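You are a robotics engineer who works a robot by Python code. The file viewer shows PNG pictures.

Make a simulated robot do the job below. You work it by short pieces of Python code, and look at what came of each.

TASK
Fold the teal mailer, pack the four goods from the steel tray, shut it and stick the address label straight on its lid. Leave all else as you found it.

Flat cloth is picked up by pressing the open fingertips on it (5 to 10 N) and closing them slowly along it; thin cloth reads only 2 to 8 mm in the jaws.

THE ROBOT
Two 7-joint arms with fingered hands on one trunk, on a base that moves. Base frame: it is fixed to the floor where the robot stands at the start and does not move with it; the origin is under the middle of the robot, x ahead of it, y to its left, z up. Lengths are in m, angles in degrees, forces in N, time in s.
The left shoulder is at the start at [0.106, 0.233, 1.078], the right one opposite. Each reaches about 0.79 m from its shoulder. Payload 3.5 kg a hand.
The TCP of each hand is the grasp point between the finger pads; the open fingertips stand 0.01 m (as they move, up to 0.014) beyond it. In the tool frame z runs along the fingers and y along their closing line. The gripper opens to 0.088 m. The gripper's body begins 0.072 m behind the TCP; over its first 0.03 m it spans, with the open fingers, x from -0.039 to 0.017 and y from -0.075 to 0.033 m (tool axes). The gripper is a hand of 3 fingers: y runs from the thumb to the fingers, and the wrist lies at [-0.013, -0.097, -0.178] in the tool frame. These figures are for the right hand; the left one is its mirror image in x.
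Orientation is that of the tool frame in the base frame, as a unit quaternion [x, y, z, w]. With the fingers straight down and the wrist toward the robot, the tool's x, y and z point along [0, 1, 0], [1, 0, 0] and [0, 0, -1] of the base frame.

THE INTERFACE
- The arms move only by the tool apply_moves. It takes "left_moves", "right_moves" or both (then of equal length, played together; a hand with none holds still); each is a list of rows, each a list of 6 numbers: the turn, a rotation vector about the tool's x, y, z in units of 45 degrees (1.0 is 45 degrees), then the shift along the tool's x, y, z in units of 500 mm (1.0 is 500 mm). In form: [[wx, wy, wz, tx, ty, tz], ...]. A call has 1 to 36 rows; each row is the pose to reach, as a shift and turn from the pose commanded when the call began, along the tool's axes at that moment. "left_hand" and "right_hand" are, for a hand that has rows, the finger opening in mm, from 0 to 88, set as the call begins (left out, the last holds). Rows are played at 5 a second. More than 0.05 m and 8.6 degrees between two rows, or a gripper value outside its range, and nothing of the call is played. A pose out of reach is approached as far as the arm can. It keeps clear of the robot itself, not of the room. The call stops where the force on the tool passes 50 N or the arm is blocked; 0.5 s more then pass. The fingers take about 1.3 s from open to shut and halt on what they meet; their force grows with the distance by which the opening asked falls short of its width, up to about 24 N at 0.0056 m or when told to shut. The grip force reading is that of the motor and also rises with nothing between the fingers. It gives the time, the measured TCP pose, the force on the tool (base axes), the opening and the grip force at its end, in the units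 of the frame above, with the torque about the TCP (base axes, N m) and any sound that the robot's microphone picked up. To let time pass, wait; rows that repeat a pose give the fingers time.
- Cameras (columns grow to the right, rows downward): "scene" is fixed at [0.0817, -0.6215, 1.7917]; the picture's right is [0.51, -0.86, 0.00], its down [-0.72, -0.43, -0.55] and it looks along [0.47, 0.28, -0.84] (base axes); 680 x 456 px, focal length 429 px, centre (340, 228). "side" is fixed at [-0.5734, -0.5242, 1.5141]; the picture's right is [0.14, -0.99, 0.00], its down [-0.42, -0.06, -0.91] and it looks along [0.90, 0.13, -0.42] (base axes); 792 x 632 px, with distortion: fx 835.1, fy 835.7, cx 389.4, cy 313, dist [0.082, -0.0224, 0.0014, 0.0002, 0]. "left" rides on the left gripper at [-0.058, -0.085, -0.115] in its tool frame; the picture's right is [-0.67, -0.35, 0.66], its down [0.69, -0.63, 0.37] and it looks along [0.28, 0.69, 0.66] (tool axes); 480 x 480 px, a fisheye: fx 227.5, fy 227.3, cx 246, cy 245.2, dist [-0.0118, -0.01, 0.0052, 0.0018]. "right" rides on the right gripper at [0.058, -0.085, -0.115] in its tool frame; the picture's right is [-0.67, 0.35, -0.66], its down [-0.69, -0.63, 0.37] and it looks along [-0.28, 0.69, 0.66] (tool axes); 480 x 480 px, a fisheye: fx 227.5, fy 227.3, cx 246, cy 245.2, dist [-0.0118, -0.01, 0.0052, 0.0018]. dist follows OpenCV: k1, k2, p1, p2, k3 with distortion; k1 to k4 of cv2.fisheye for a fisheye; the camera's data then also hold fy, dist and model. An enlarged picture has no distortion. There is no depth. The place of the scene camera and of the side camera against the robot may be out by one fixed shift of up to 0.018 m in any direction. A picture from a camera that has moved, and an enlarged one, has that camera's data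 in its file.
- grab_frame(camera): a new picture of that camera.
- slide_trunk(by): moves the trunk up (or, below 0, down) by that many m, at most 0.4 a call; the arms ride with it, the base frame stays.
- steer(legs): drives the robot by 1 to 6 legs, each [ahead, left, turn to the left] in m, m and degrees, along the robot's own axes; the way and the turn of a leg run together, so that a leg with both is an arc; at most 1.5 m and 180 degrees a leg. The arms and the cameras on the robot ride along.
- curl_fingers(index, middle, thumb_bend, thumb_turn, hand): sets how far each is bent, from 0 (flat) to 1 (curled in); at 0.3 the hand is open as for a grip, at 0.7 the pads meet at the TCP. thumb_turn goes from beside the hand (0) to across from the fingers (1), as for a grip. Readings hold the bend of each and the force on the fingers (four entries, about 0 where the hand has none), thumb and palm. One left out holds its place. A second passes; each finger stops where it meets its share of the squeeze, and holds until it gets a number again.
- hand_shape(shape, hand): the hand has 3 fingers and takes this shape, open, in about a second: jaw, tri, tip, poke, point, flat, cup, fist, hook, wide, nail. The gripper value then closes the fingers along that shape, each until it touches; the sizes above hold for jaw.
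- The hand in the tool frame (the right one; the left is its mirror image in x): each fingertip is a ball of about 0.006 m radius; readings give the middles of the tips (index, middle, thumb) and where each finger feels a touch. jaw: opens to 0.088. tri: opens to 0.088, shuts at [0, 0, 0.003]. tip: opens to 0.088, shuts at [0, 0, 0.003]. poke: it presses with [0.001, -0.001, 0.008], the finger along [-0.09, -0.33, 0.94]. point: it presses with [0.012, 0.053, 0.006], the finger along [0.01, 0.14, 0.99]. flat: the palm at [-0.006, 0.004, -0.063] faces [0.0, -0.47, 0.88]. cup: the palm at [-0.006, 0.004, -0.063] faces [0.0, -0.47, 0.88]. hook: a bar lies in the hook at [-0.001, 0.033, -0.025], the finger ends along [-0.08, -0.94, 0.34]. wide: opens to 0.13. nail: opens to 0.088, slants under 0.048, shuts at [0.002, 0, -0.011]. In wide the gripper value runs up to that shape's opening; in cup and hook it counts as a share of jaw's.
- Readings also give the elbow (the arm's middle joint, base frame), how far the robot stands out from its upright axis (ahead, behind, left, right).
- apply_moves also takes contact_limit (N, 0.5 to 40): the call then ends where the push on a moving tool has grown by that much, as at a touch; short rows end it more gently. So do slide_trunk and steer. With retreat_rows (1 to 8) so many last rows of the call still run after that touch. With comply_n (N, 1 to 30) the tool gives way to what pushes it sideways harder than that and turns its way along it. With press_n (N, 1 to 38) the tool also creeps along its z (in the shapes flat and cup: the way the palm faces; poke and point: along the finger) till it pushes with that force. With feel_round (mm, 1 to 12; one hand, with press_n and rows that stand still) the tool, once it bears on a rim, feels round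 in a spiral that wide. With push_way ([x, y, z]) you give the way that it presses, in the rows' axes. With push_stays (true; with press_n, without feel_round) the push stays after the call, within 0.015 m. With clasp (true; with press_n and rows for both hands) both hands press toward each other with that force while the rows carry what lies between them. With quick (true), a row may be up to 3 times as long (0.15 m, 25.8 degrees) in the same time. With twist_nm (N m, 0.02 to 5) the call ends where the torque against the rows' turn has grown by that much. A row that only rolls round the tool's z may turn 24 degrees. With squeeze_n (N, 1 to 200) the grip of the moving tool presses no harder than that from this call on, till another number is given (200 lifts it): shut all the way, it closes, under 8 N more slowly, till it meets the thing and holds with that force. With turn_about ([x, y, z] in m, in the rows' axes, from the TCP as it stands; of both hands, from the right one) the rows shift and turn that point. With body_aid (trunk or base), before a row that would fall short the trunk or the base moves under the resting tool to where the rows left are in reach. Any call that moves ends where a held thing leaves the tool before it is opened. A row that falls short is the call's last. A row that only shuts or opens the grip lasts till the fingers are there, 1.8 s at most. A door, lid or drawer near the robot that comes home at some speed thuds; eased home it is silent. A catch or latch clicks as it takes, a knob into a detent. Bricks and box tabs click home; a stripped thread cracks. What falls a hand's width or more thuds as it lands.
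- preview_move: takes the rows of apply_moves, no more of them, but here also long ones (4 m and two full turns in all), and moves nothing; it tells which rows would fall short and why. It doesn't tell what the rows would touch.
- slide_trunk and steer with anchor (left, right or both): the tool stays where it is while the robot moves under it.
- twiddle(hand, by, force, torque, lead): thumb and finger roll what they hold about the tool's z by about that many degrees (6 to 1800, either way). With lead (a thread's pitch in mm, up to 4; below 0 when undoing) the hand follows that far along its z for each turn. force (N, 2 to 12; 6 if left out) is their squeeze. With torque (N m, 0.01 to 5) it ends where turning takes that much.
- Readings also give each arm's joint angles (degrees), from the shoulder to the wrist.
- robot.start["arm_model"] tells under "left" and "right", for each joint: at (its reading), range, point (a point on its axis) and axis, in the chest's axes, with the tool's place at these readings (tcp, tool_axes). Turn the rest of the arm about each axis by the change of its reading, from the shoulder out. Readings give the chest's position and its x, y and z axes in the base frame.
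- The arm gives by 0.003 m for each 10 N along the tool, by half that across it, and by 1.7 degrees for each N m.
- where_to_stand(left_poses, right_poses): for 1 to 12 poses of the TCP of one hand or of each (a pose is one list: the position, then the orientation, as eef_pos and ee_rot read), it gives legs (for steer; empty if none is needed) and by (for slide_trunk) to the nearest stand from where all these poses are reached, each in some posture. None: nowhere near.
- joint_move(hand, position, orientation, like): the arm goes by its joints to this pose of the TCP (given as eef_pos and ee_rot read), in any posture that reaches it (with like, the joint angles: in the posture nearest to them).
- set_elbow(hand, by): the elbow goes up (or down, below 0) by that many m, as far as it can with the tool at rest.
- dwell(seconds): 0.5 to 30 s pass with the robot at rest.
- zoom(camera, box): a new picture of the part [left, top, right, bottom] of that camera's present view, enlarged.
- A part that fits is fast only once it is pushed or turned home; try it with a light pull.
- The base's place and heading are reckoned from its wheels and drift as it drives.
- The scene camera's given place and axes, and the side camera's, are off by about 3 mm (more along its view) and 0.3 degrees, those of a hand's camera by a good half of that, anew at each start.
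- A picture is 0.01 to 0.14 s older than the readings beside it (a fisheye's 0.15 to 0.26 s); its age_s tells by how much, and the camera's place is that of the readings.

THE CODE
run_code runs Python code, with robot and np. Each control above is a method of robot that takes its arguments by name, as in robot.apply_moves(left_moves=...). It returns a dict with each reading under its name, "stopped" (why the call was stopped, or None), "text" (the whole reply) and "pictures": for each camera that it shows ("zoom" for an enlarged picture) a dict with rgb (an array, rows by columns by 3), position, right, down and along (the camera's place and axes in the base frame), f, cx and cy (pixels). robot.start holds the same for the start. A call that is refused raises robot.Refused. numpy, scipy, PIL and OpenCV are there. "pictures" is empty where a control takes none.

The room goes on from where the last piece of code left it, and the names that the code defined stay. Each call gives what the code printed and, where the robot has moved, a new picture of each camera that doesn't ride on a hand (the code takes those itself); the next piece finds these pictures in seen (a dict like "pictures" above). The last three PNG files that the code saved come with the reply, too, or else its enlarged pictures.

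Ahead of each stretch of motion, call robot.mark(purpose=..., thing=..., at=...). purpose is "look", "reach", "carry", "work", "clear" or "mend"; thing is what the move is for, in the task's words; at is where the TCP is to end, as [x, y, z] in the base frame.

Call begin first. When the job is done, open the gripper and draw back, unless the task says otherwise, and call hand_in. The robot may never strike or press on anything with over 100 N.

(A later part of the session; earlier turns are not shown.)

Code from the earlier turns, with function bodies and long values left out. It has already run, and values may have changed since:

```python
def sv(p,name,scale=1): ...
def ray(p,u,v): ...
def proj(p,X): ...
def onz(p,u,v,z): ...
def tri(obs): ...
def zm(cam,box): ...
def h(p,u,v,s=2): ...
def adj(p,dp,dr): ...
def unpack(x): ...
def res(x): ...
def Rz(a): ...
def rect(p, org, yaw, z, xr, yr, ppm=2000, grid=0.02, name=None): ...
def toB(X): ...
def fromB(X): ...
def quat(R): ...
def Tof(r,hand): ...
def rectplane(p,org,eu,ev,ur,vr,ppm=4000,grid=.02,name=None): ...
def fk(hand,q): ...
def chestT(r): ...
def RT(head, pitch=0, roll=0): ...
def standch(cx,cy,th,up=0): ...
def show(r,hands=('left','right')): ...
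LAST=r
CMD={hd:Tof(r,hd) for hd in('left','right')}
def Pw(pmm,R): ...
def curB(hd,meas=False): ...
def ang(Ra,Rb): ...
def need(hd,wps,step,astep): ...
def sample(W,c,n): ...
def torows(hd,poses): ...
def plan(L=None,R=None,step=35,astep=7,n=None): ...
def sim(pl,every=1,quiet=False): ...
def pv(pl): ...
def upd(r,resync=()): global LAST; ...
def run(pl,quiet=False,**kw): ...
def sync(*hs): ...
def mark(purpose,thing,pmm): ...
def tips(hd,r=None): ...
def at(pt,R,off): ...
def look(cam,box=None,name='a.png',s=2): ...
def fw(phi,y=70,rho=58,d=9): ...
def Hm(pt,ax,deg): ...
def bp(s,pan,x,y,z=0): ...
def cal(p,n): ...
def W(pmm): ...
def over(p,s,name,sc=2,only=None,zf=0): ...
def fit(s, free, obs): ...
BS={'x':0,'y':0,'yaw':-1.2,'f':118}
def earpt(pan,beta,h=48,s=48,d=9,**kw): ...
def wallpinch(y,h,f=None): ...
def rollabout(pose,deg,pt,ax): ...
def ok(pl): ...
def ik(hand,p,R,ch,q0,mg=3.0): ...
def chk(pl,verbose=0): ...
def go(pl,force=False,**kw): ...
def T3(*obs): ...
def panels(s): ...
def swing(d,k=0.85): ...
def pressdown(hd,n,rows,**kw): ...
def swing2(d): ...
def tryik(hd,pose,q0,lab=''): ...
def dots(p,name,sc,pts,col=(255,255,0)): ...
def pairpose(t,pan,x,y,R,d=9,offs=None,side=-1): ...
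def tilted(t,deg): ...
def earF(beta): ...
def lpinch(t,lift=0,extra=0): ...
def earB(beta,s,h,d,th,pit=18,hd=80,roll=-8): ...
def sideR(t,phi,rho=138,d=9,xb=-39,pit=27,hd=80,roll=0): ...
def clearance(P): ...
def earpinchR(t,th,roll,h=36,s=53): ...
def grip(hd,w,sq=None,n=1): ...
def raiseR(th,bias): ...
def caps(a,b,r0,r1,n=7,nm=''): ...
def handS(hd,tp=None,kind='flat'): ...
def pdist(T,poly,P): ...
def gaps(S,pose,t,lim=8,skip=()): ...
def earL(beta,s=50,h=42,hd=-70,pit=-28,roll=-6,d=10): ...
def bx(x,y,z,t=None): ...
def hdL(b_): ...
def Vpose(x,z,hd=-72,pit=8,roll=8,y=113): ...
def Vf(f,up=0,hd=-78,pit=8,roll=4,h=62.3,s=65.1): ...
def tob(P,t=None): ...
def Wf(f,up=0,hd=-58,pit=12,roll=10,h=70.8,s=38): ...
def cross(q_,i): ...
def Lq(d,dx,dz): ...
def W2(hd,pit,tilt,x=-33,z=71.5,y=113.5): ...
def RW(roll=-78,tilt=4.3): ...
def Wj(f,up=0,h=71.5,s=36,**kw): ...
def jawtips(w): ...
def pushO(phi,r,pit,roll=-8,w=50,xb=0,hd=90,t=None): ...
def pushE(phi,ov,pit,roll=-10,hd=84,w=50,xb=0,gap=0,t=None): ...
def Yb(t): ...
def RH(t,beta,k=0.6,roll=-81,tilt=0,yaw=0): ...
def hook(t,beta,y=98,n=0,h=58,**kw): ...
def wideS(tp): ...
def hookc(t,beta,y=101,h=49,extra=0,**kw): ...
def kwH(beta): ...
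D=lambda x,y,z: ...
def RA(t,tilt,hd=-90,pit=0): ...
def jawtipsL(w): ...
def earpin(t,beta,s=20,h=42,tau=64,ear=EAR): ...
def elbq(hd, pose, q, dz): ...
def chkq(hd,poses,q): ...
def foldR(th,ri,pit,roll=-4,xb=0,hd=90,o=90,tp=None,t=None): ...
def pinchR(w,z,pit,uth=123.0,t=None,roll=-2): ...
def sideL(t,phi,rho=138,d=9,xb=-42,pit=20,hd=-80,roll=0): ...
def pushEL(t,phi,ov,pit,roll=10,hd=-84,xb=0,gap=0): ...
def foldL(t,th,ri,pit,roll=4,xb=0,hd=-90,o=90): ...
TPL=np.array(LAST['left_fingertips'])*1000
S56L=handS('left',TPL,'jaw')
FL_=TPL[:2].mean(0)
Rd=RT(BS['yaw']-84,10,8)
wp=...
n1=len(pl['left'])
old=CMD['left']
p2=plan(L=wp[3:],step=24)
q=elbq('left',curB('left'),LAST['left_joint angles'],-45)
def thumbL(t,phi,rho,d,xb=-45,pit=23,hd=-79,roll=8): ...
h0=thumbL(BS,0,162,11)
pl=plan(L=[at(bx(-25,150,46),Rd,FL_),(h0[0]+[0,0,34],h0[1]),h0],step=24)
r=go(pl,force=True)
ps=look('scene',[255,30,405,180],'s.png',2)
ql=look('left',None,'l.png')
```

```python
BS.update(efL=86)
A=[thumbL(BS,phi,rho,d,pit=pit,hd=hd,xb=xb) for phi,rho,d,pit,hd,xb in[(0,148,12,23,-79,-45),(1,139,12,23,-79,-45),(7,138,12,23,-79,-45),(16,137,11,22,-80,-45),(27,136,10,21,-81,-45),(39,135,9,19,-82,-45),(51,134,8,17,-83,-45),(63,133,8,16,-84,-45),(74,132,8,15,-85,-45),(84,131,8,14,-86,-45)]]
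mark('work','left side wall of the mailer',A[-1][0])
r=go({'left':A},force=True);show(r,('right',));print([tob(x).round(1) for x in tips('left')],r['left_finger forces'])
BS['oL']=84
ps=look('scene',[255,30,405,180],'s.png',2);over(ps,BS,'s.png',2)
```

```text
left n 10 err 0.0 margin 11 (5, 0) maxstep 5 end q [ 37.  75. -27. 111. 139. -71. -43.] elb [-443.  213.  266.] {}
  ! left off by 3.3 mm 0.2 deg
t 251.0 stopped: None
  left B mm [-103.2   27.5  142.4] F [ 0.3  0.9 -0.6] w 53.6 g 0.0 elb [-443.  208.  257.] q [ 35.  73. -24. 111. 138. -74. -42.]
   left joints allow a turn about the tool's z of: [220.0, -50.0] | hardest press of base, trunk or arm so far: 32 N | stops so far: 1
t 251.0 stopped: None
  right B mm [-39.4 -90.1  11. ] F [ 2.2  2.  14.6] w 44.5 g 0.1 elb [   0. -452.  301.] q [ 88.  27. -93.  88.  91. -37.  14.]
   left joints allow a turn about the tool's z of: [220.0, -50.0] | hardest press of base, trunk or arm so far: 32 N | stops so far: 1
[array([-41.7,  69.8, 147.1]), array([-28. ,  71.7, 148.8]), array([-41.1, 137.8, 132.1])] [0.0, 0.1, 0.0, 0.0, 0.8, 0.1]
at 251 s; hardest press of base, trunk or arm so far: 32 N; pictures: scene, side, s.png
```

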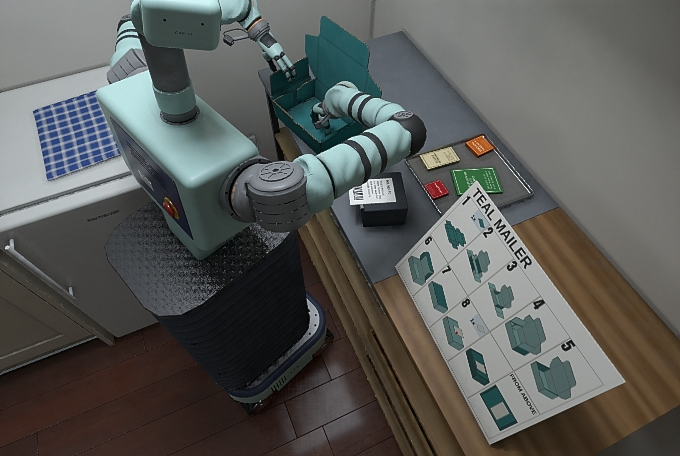

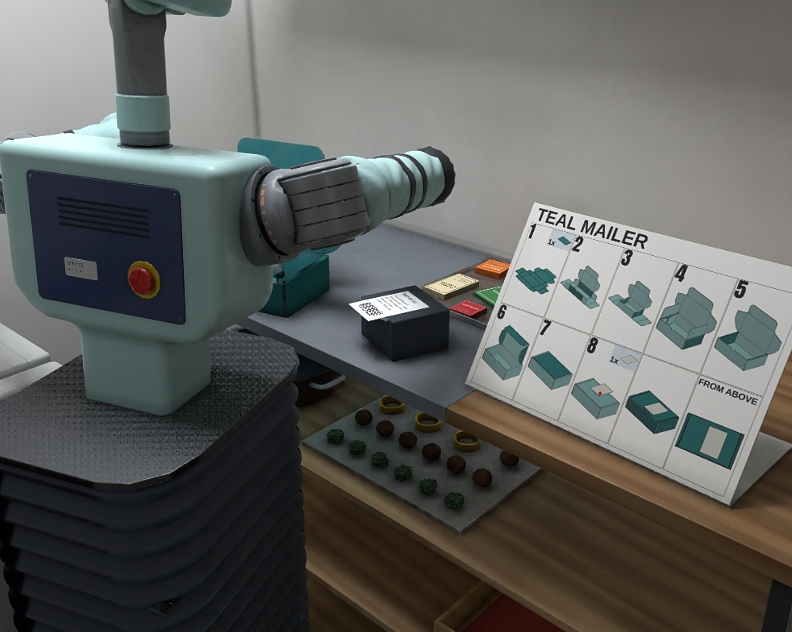

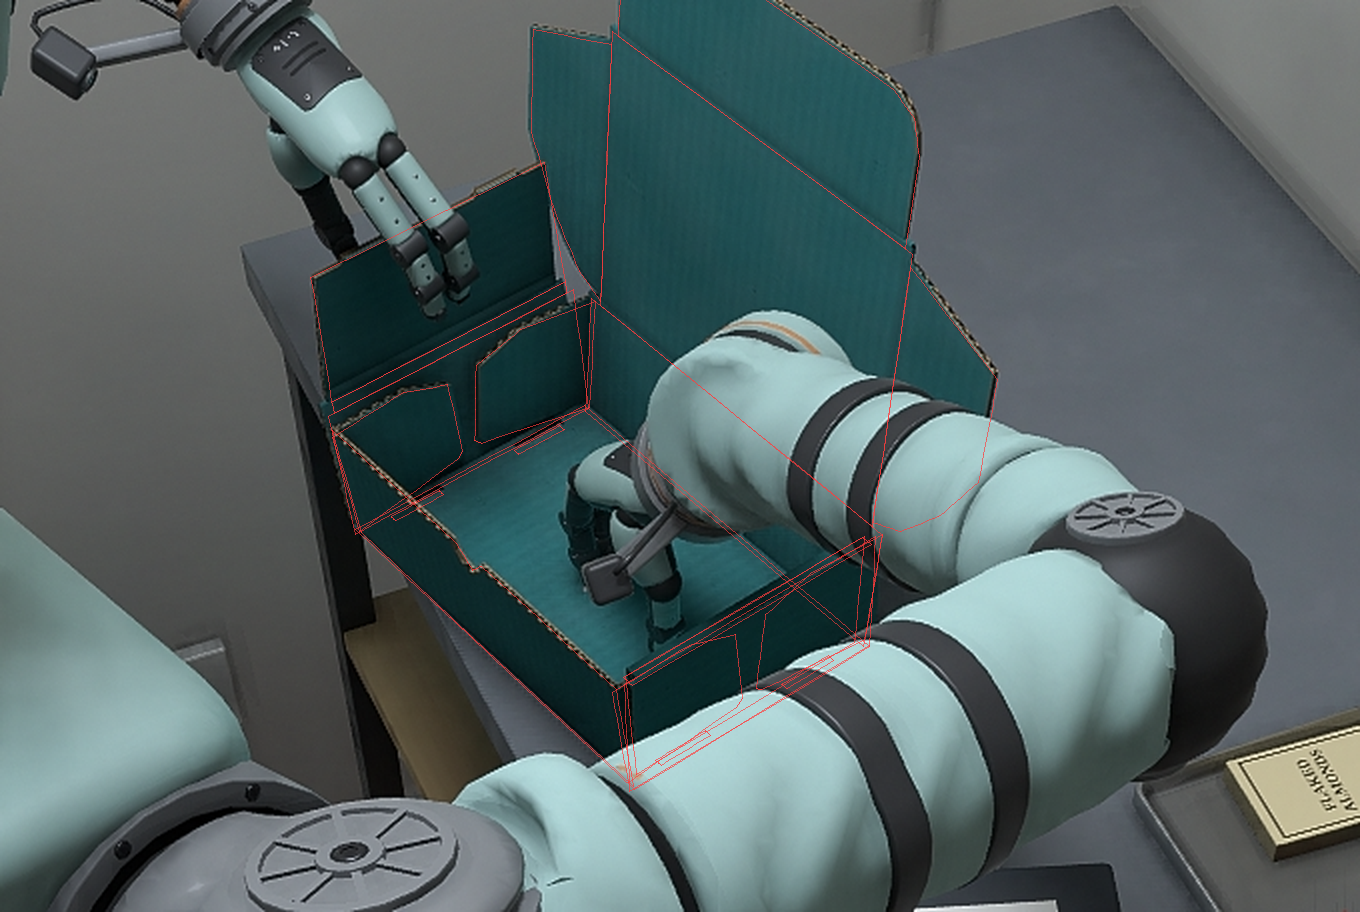

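```python
Re=RT(BS['yaw']-85,12,8)
wp=[at(bx(-25,125,150),Re,FL_),at(bx(-10,200,138),Re,FL_),at(bx(-2,250,116),Re,FL_)]
pl=plan(L=wp,step=30)
mark('reach','left side wall of the mailer',wp[-1][0])
r=go(pl,force=True);print([tob(x).round(1) for x in tips('left')],r['left_finger forces'])
BS['oL']=35
ps=look('scene',[255,30,405,180],'s.png',2);over(ps,BS,'s.png',2)
ql=look('left',None,'l.png');over(ql,BS,'l.png',2)
```

```text
left n 7 err 0.0 margin 8 (5, 6) maxstep 7 end q [  37.   73.  -23.   73.  156. -101.  -60.] elb [-438.  211.  259.] {}
t 252.9 stopped: None
  left B mm [-117.   209.9  112.4] F [-0.5 -0.7  1. ] w 57.3 g 0.0 elb [-438.  206.  260.] q [  36.   73.  -22.   73.  157. -102.  -60.]
   left joints allow a turn about the tool's z of: [30.0, -70.0] | hardest press of base, trunk or arm so far: 32 N | stops so far: 1
[array([ -6.7, 249.4, 116.3]), array([  7. , 251.4, 118.1]), array([ -5.8, 316.3, 101.9])] [0.0, 0.0, 0.0, 0.0, 0.0, 0.1]
at 253 s; hardest press of base, trunk or arm so far: 32 N; pictures: scene, side, s.png, l.png
```

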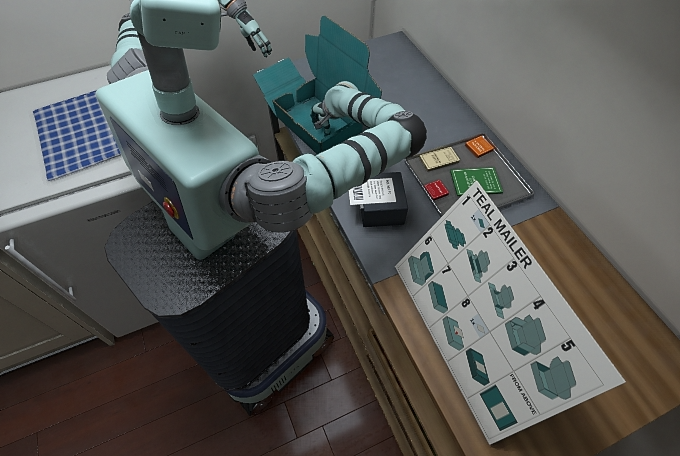

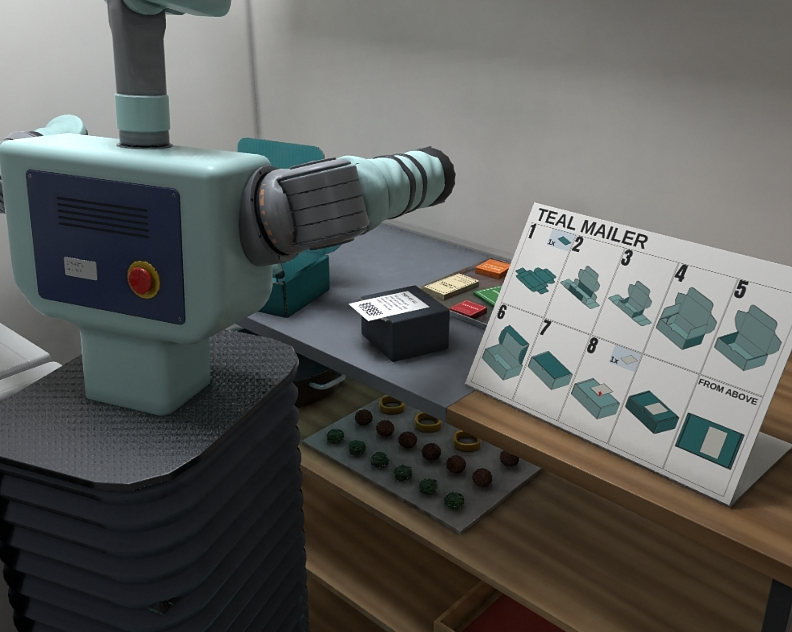

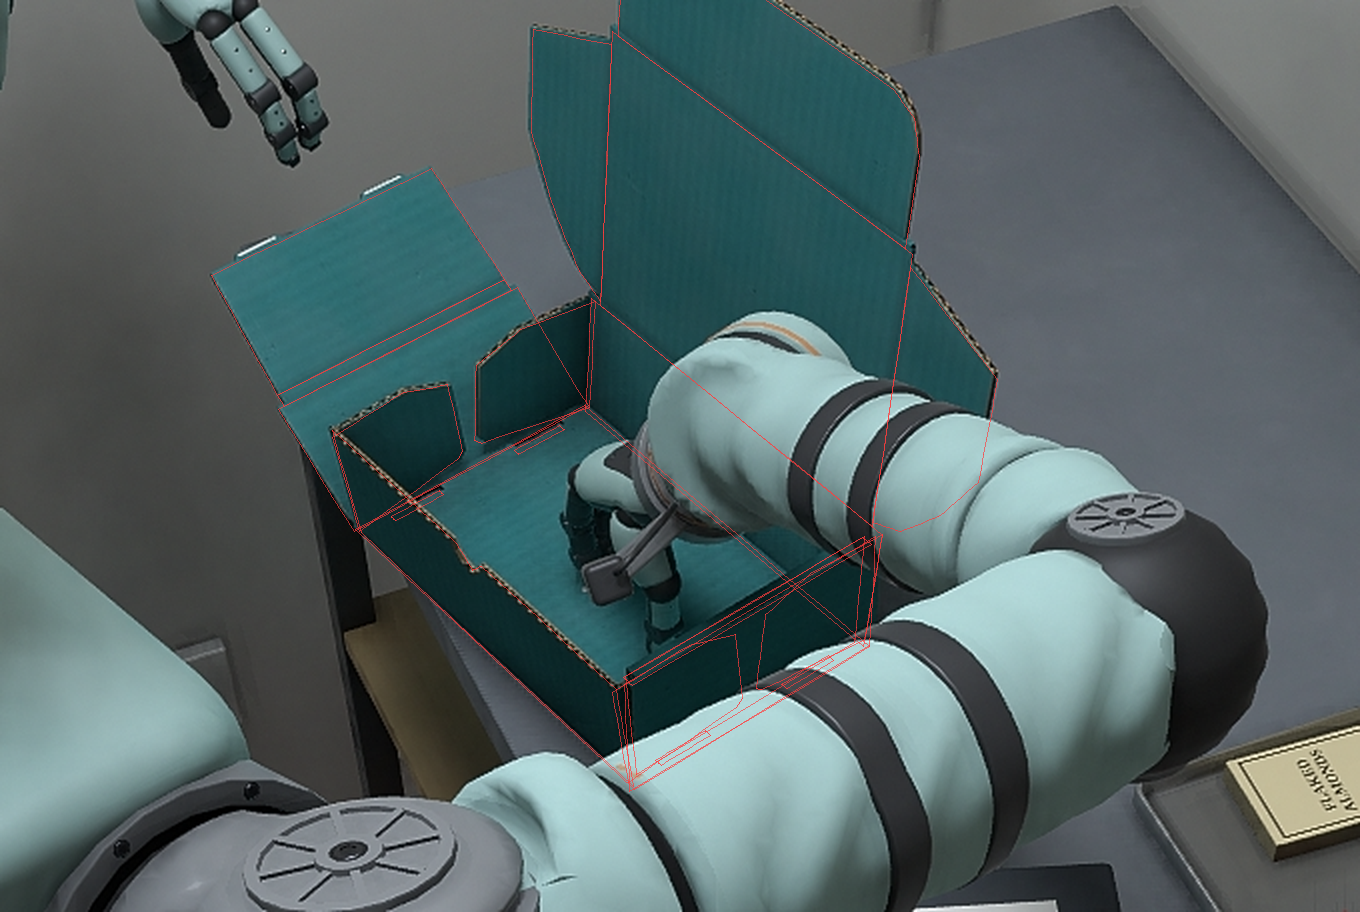

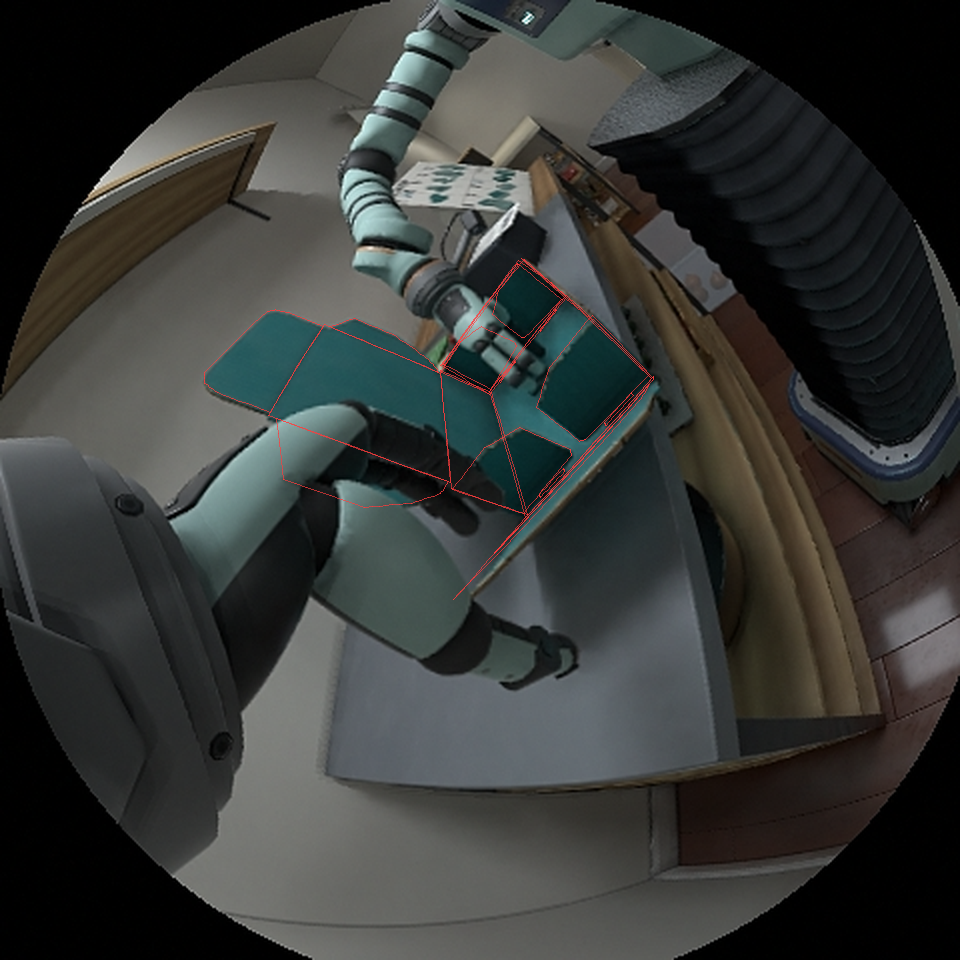

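```python
def pushEL(t,phi,ov,pit,roll=8,hd=-85,xb=0,gap=0):
    u=dict(t,oL=phi);R=RT(u['yaw']+hd,pit,roll)
    return at(bp(u,'iL',xb,260,-3)+R@np.array([0,-(11+gap),ov]),R,FL_)
def foldL(t,th,ri,pit,roll=4,xb=0,hd=-90,o=90):
    u=dict(t,oL=o,sL=th/2,iL=th/2);return pairpose(u,'iL',xb,193+ri,RT(u['yaw']+hd,pit,roll),9,TPL[:2])
e0=pushEL(BS,29,16,12,gap=7)
A=[(e0[0]+[0,0,28],e0[1]),e0,pushEL(BS,32,16,12),pushEL(BS,42,16,12),pushEL(BS,53,15,12,hd=-86),pushEL(BS,64,14,13,hd=-87,roll=7),pushEL(BS,74,13,14,hd=-88,roll=6),foldL(BS,0,56,15,roll=6,o=82),foldL(BS,0,55,16,roll=5,o=90)]
print([tob(a[0]).round() for a in A])
mark('work','left side wall of the mailer',A[-1][0])
r=go({'left':A},force=True);show(r,('right',));print([tob(x).round(1) for x in tips('left')],r['left_finger forces'],r['left_touch'])
BS.update(oL=88,sL=5,efL=89,ebL=89)
ps=look('scene',[280,60,370,160],'s.png',2)
ql=look('left',None,'l.png');over(ql,BS,'l.png',2)
qr=look('right',None,'r.png');over(qr,BS,'r.png',2)
```

```text
[array([ -4., 290.,  75.]), array([ -4., 290.,  47.]), array([ -4., 280.,  55.]), array([ -4., 265.,  75.]), array([ -3., 245.,  95.]), array([ -3., 221., 110.]), array([ -2., 198., 119.]), array([ -2., 175., 127.]), array([ -2., 157., 127.])]
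left n 9 err 0.0 margin 11 (5, 0) maxstep 5 end q [ 42.  67. -27.  88. 151. -93. -49.] elb [-406.  203.  242.] {}
t 255.2 stopped: None
  left B mm [-79.9  89.3 128. ] F [0.9 0.3 1.4] w 57.8 g 0.1 elb [-406.  202.  246.] q [ 42.  68. -27.  89. 151. -93. -49.]
   left joints allow a turn about the tool's z of: [30.0, -160.0] | hardest press of base, trunk or arm so far: 32 N | stops so far: 1
t 255.2 stopped: None
  right B mm [-39.3 -91.8  12.1] F [ 1.2  1.1 16.2] w 42.6 g 0.1 elb [  -0. -455.  295.] q [ 88.  28. -93.  89.  91. -37.  14.]
   left joints allow a turn about the tool's z of: [30.0, -160.0] | hardest press of base, trunk or arm so far: 32 N | stops so far: 1
[array([ -5.7, 123.9, 134. ]), array([  9.5, 123.6, 134.4]), array([  1. , 189.5, 115.6])] [0.1, 1.2, 0.0, 0.1, 0.0, 0.0] [None, [0.0092, 0.0472, -0.0026], None]
at 255 s; hardest press of base, trunk or arm so far: 32 N; pictures: scene, side, s.png, l.png, r.png
```

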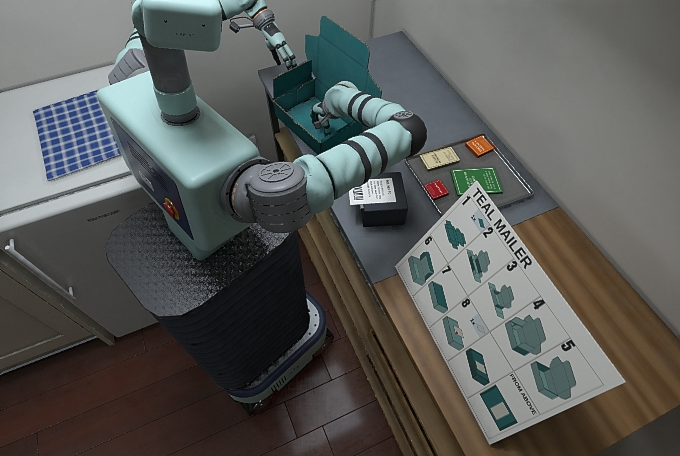

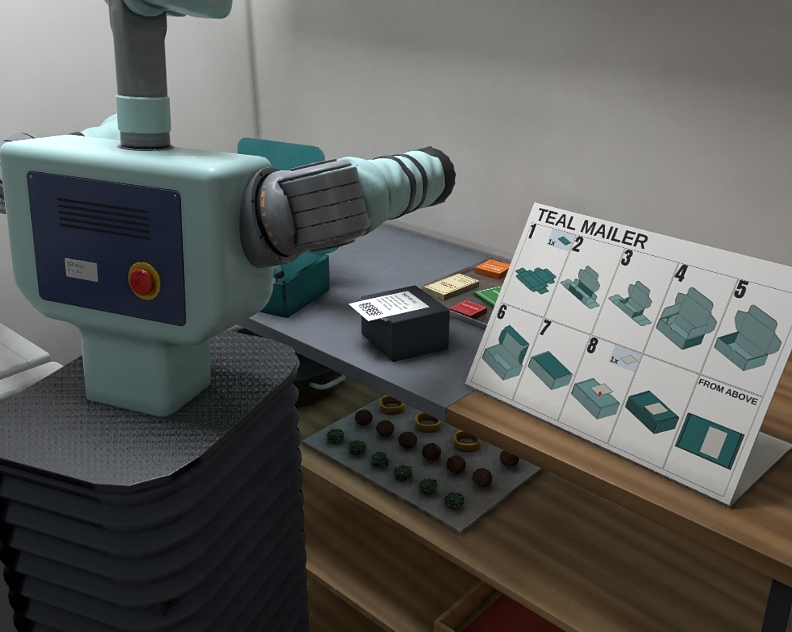

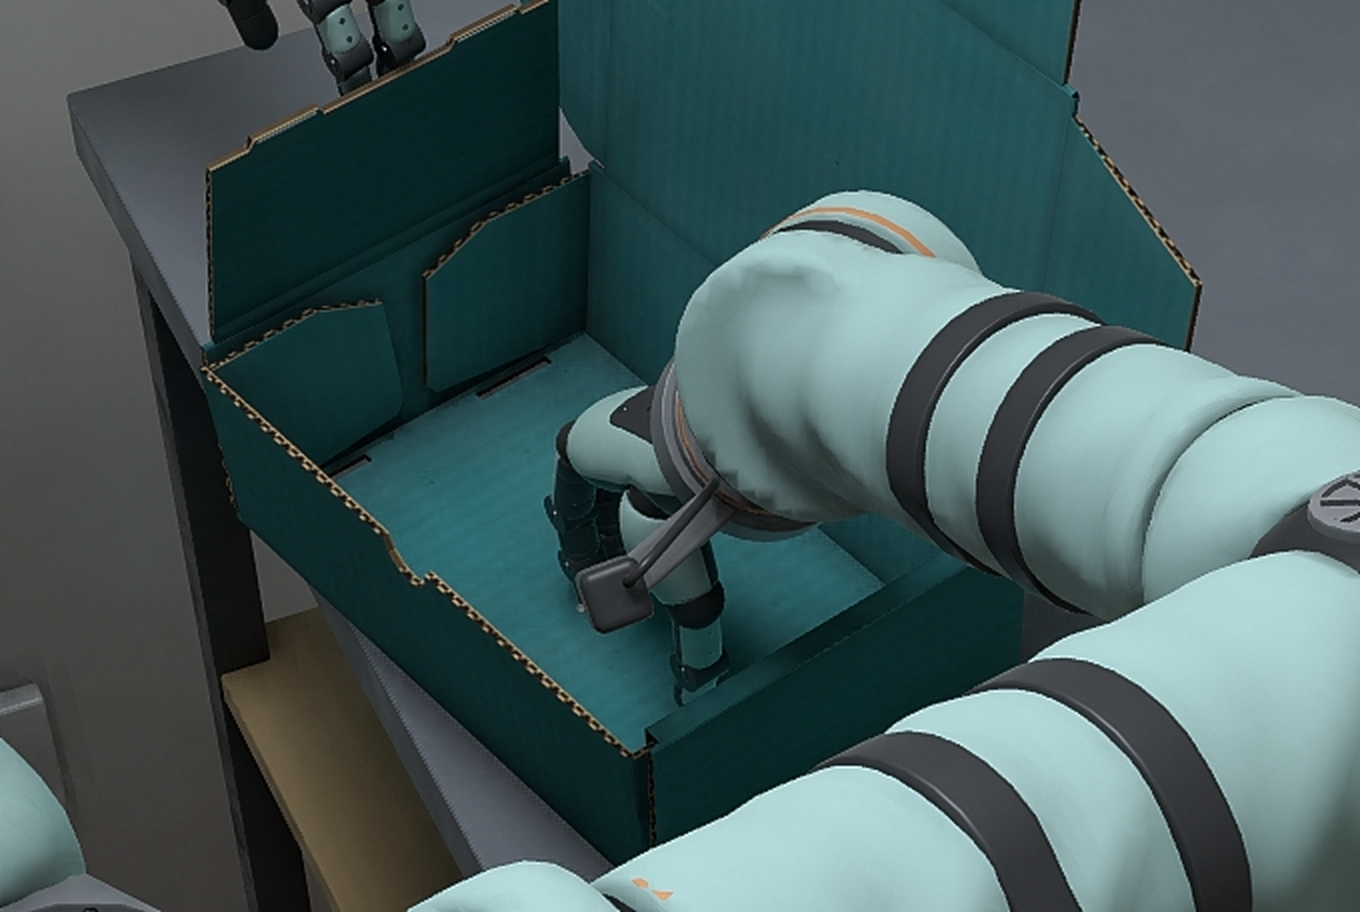

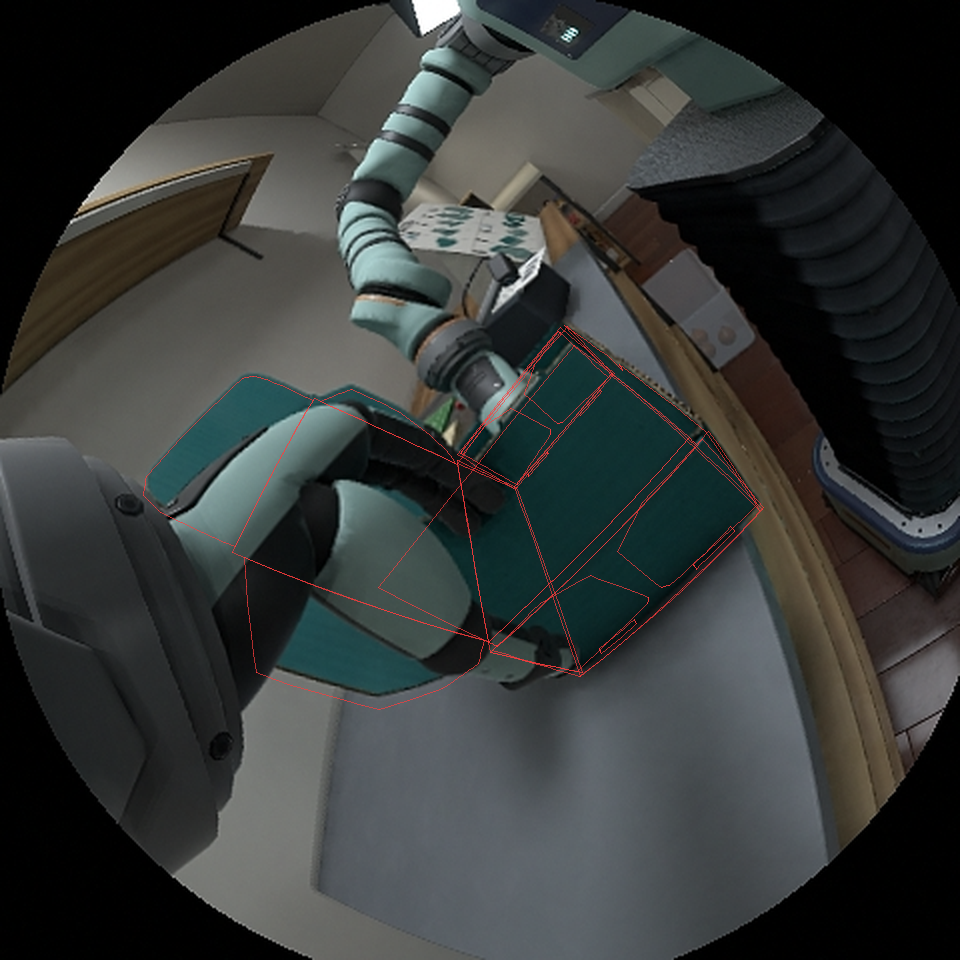

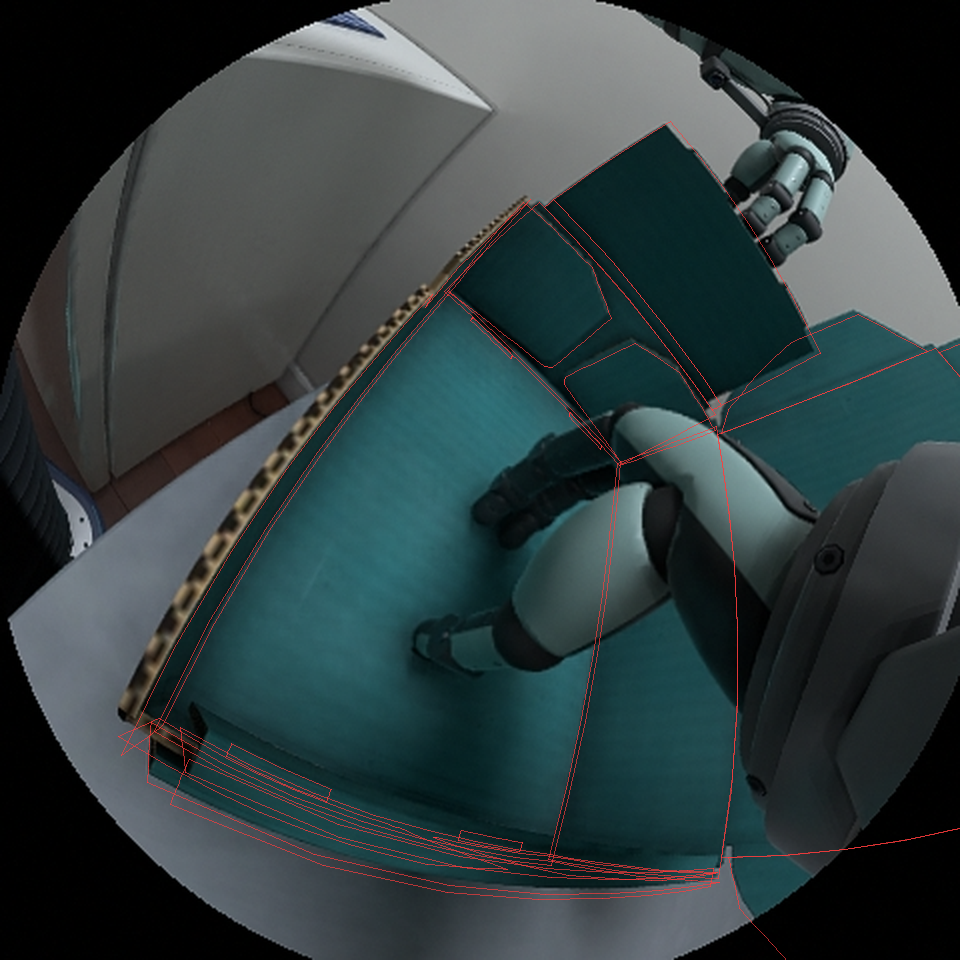

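```python
A=[foldL(BS,th,ri,pit,roll=ro) for th,ri,pit,ro in[(15,54,16,5),(30,52,17,4),(45,51,18,3),(60,50,19,2),(75,49,21,2),(90,48,22,2),(102,47,20,2)]]
print([tob(A[-1][0]+A[-1][1]@x).round() for x in TPL])
mark('work','inner wall of the left side',A[-1][0])
r=go({'left':A},force=True);show(r,('right',));print([tob(x).round(1) for x in tips('left')],r['left_finger forces'],r['left_touch'])
BS.update(oL=90,sL=51,iL=51)
ps=look('scene',[280,60,370,160],'s.png',2)
ql=look('left',None,'l.png');over(ql,BS,'l.png',2)
qr=look('right',None,'r.png');over(qr,BS,'r.png',2)
```

```text
[array([-7., 63., 74.]), array([ 7., 63., 74.]), array([ -2., 127.,  51.])]
left n 7 err 0.0 margin 15 (5, 0) maxstep 2 end q [ 40.  57. -31.  88. 144. -86. -51.] elb [-386.  181.  197.] {}
  ! left off by 2.5 mm 0.4 deg
t 257.1 stopped: None
  left B mm [-63.6  31.4  65.6] F [0.5 1.3 2.4] w 59.9 g 0.1 elb [-384.  178.  196.] q [ 39.  58. -30.  88. 144. -87. -52.]
   left joints allow a turn about the tool's z of: [60.0, -60.0] | hardest press of base, trunk or arm so far: 32 N | stops so far: 1
t 257.1 stopped: None
  right B mm [-39.5 -91.9  11.7] F [-0.6  1.9 14.5] w 43.9 g 0.0 elb [  -0. -455.  295.] q [ 88.  27. -93.  89.  91. -37.  14.]
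   left joints allow a turn about the tool's z of: [60.0, -60.0] | hardest press of base, trunk or arm so far: 32 N | stops so far: 1
[array([-4.9, 64.3, 72.7]), array([ 8.2, 65. , 74.5]), array([  1.3, 128.3,  50.7])] [0.4, 1.8, 0.1, 0.1, 0.0, 0.0] [[-0.0052, 0.0322, 0.0091], [0.0069, 0.0349, 0.0101], None]
at 257 s; hardest press of base, trunk or arm so far: 32 N; pictures: scene, side, s.png, l.png, r.png
```

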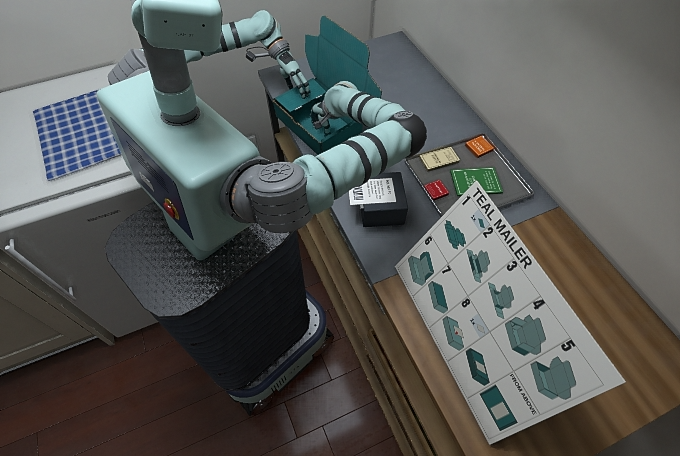

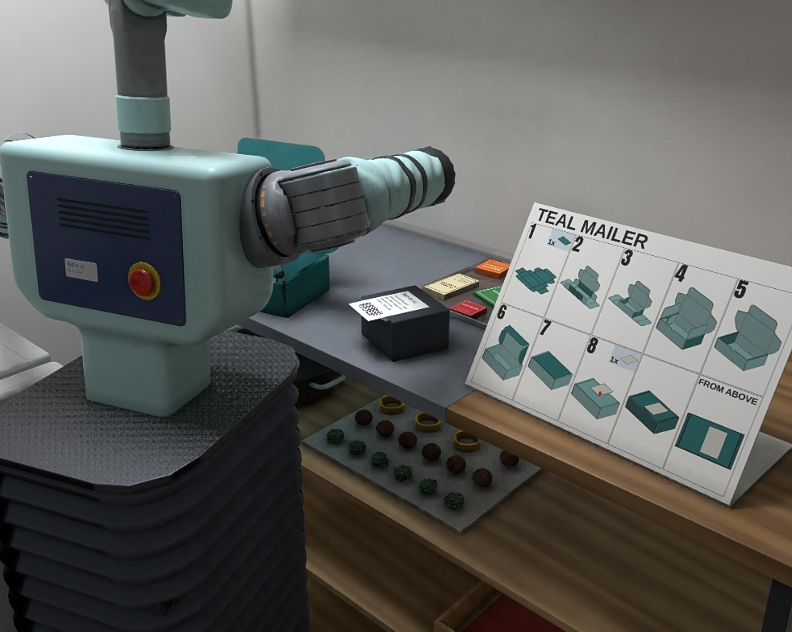

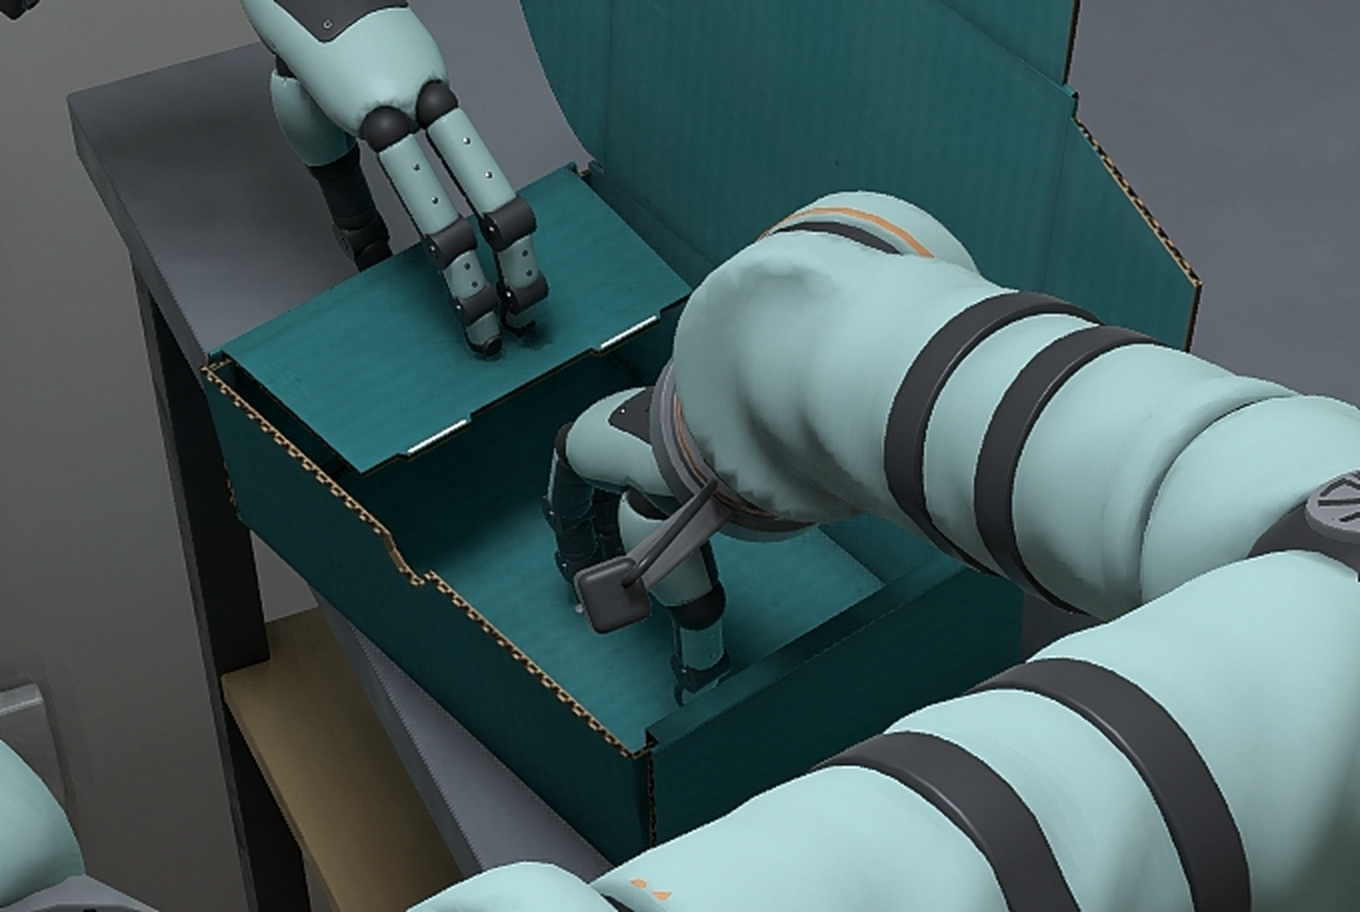

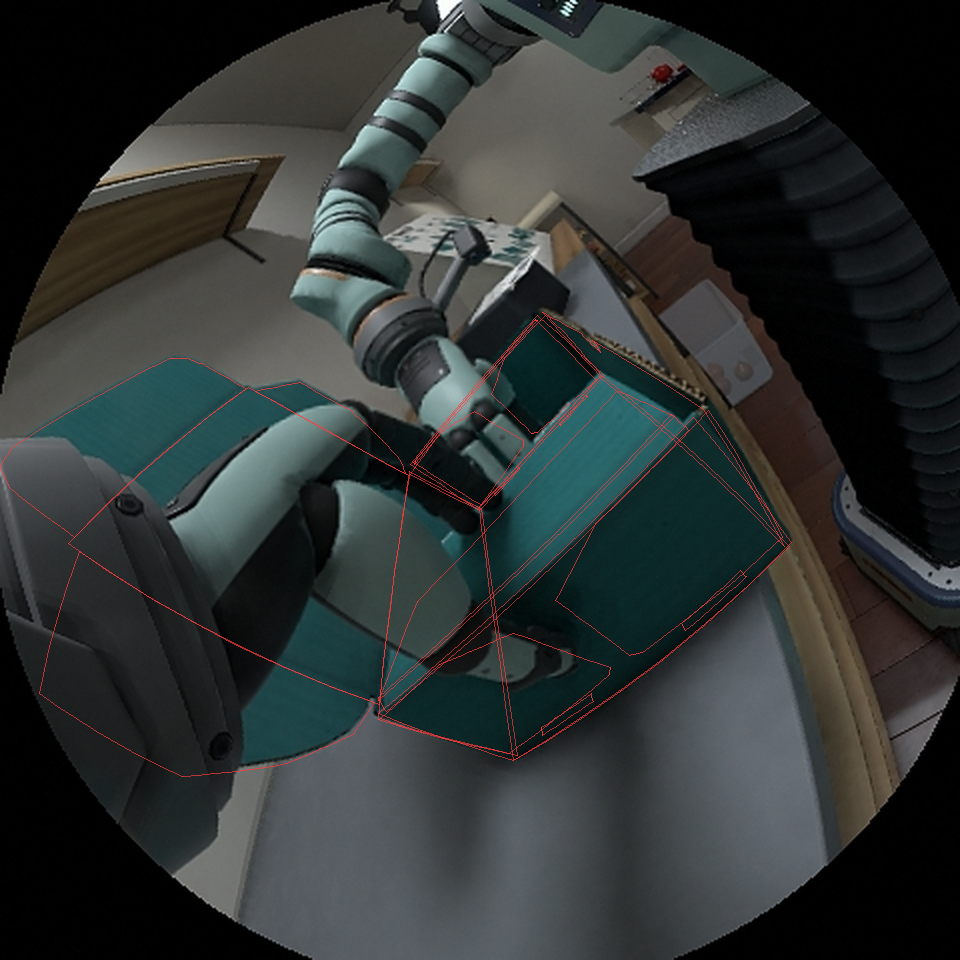

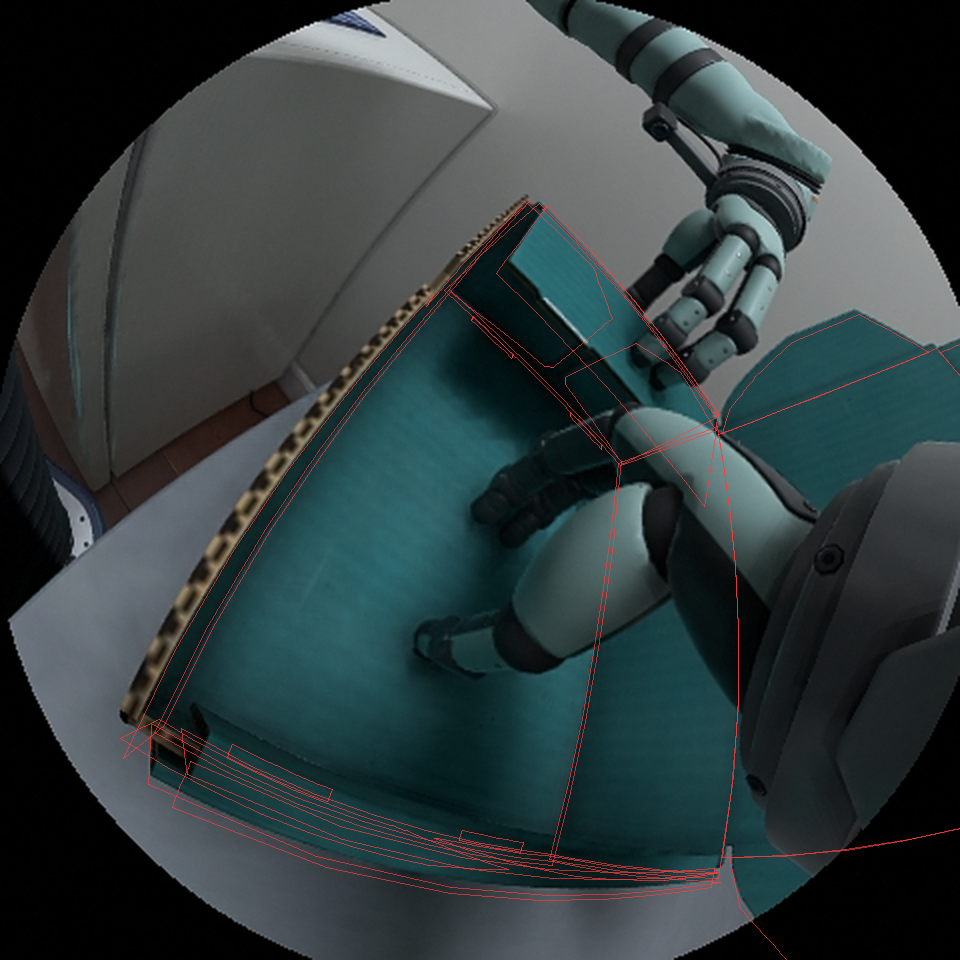

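```python
def pinchL(w,z,pit,uth=123.5,roll=2):
    R=RT(BS['yaw']-90,pit,roll);u=uth-(w/2+6)*np.cos(np.radians(pit))+3*np.sin(np.radians(pit))
    return (bx(0,u,z),R)
A=[pinchL(50,59,16,126),pinchL(36,48,10,125),pinchL(22,38,5,124.5),pinchL(11,34,2,124),pinchL(9,34,2),pinchL(9,35.5,2)]+[pinchL(9,36.5,2)]*4
print([tob(a[0]).round() for a in A[:6]])
mark('work','inner wall of the left side',A[-1][0])
r=go({'left':A},force=True,left_hand=0,squeeze_n=40);show(r,('right',));print([tob(x).round(1) for x in tips('left')],r['left_finger forces'],r['left_touch'])
BS.update(oL=90,sL=78,iL=102)
ps=look('scene',[280,60,370,160],'s.png',2)
qr=look('right',[200,80,380,260],'r.png',2)
```

```text
[array([-0., 97., 59.]), array([ -0., 102.,  48.]), array([ -0., 108.,  38.]), array([ -0., 113.,  34.]), array([  0., 113.,  34.]), array([  0., 113.,  35.])]
left n 10 err 0.0 margin 24 (5, 0) maxstep 5 end q [ 45.  59. -38.  91. 128. -87. -42.] elb [-373.  185.  213.] {}
t 259.7 stopped: None
  left B mm [-66.2  48.3  37.6] F [ 0.7 -1.5  1.8] w 38.2 g 0.0 elb [-374.  183.  218.] q [ 44.  60. -38.  92. 128. -86. -43.]
   left joints allow a turn about the tool's z of: [200.0, -150.0] | hardest press of base, trunk or arm so far: 32 N | stops so far: 1
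t 259.7 stopped: None
  right B mm [-40.3 -91.3  12.6] F [-0.1  0.2 15. ] w 43.7 g 0.1 elb [   5. -454.  298.] q [ 88.  28. -93.  89.  91. -37.  14.]
   left joints allow a turn about the tool's z of: [200.0, -150.0] | hardest press of base, trunk or arm so far: 32 N | stops so far: 1
[array([-2.7, 80.6, 35.5]), array([10.4, 80.8, 35.9]), array([  1.4, 128.7,  34.8])] [0.9, 0.9, 0.1, 0.1, 0.1, 0.0] [[-0.0054, 0.0306, 0.0063], [0.0096, 0.0303, 0.0066], None]
at 260 s; hardest press of base, trunk or arm so far: 32 N; pictures: scene, side, s.png, r.png
```

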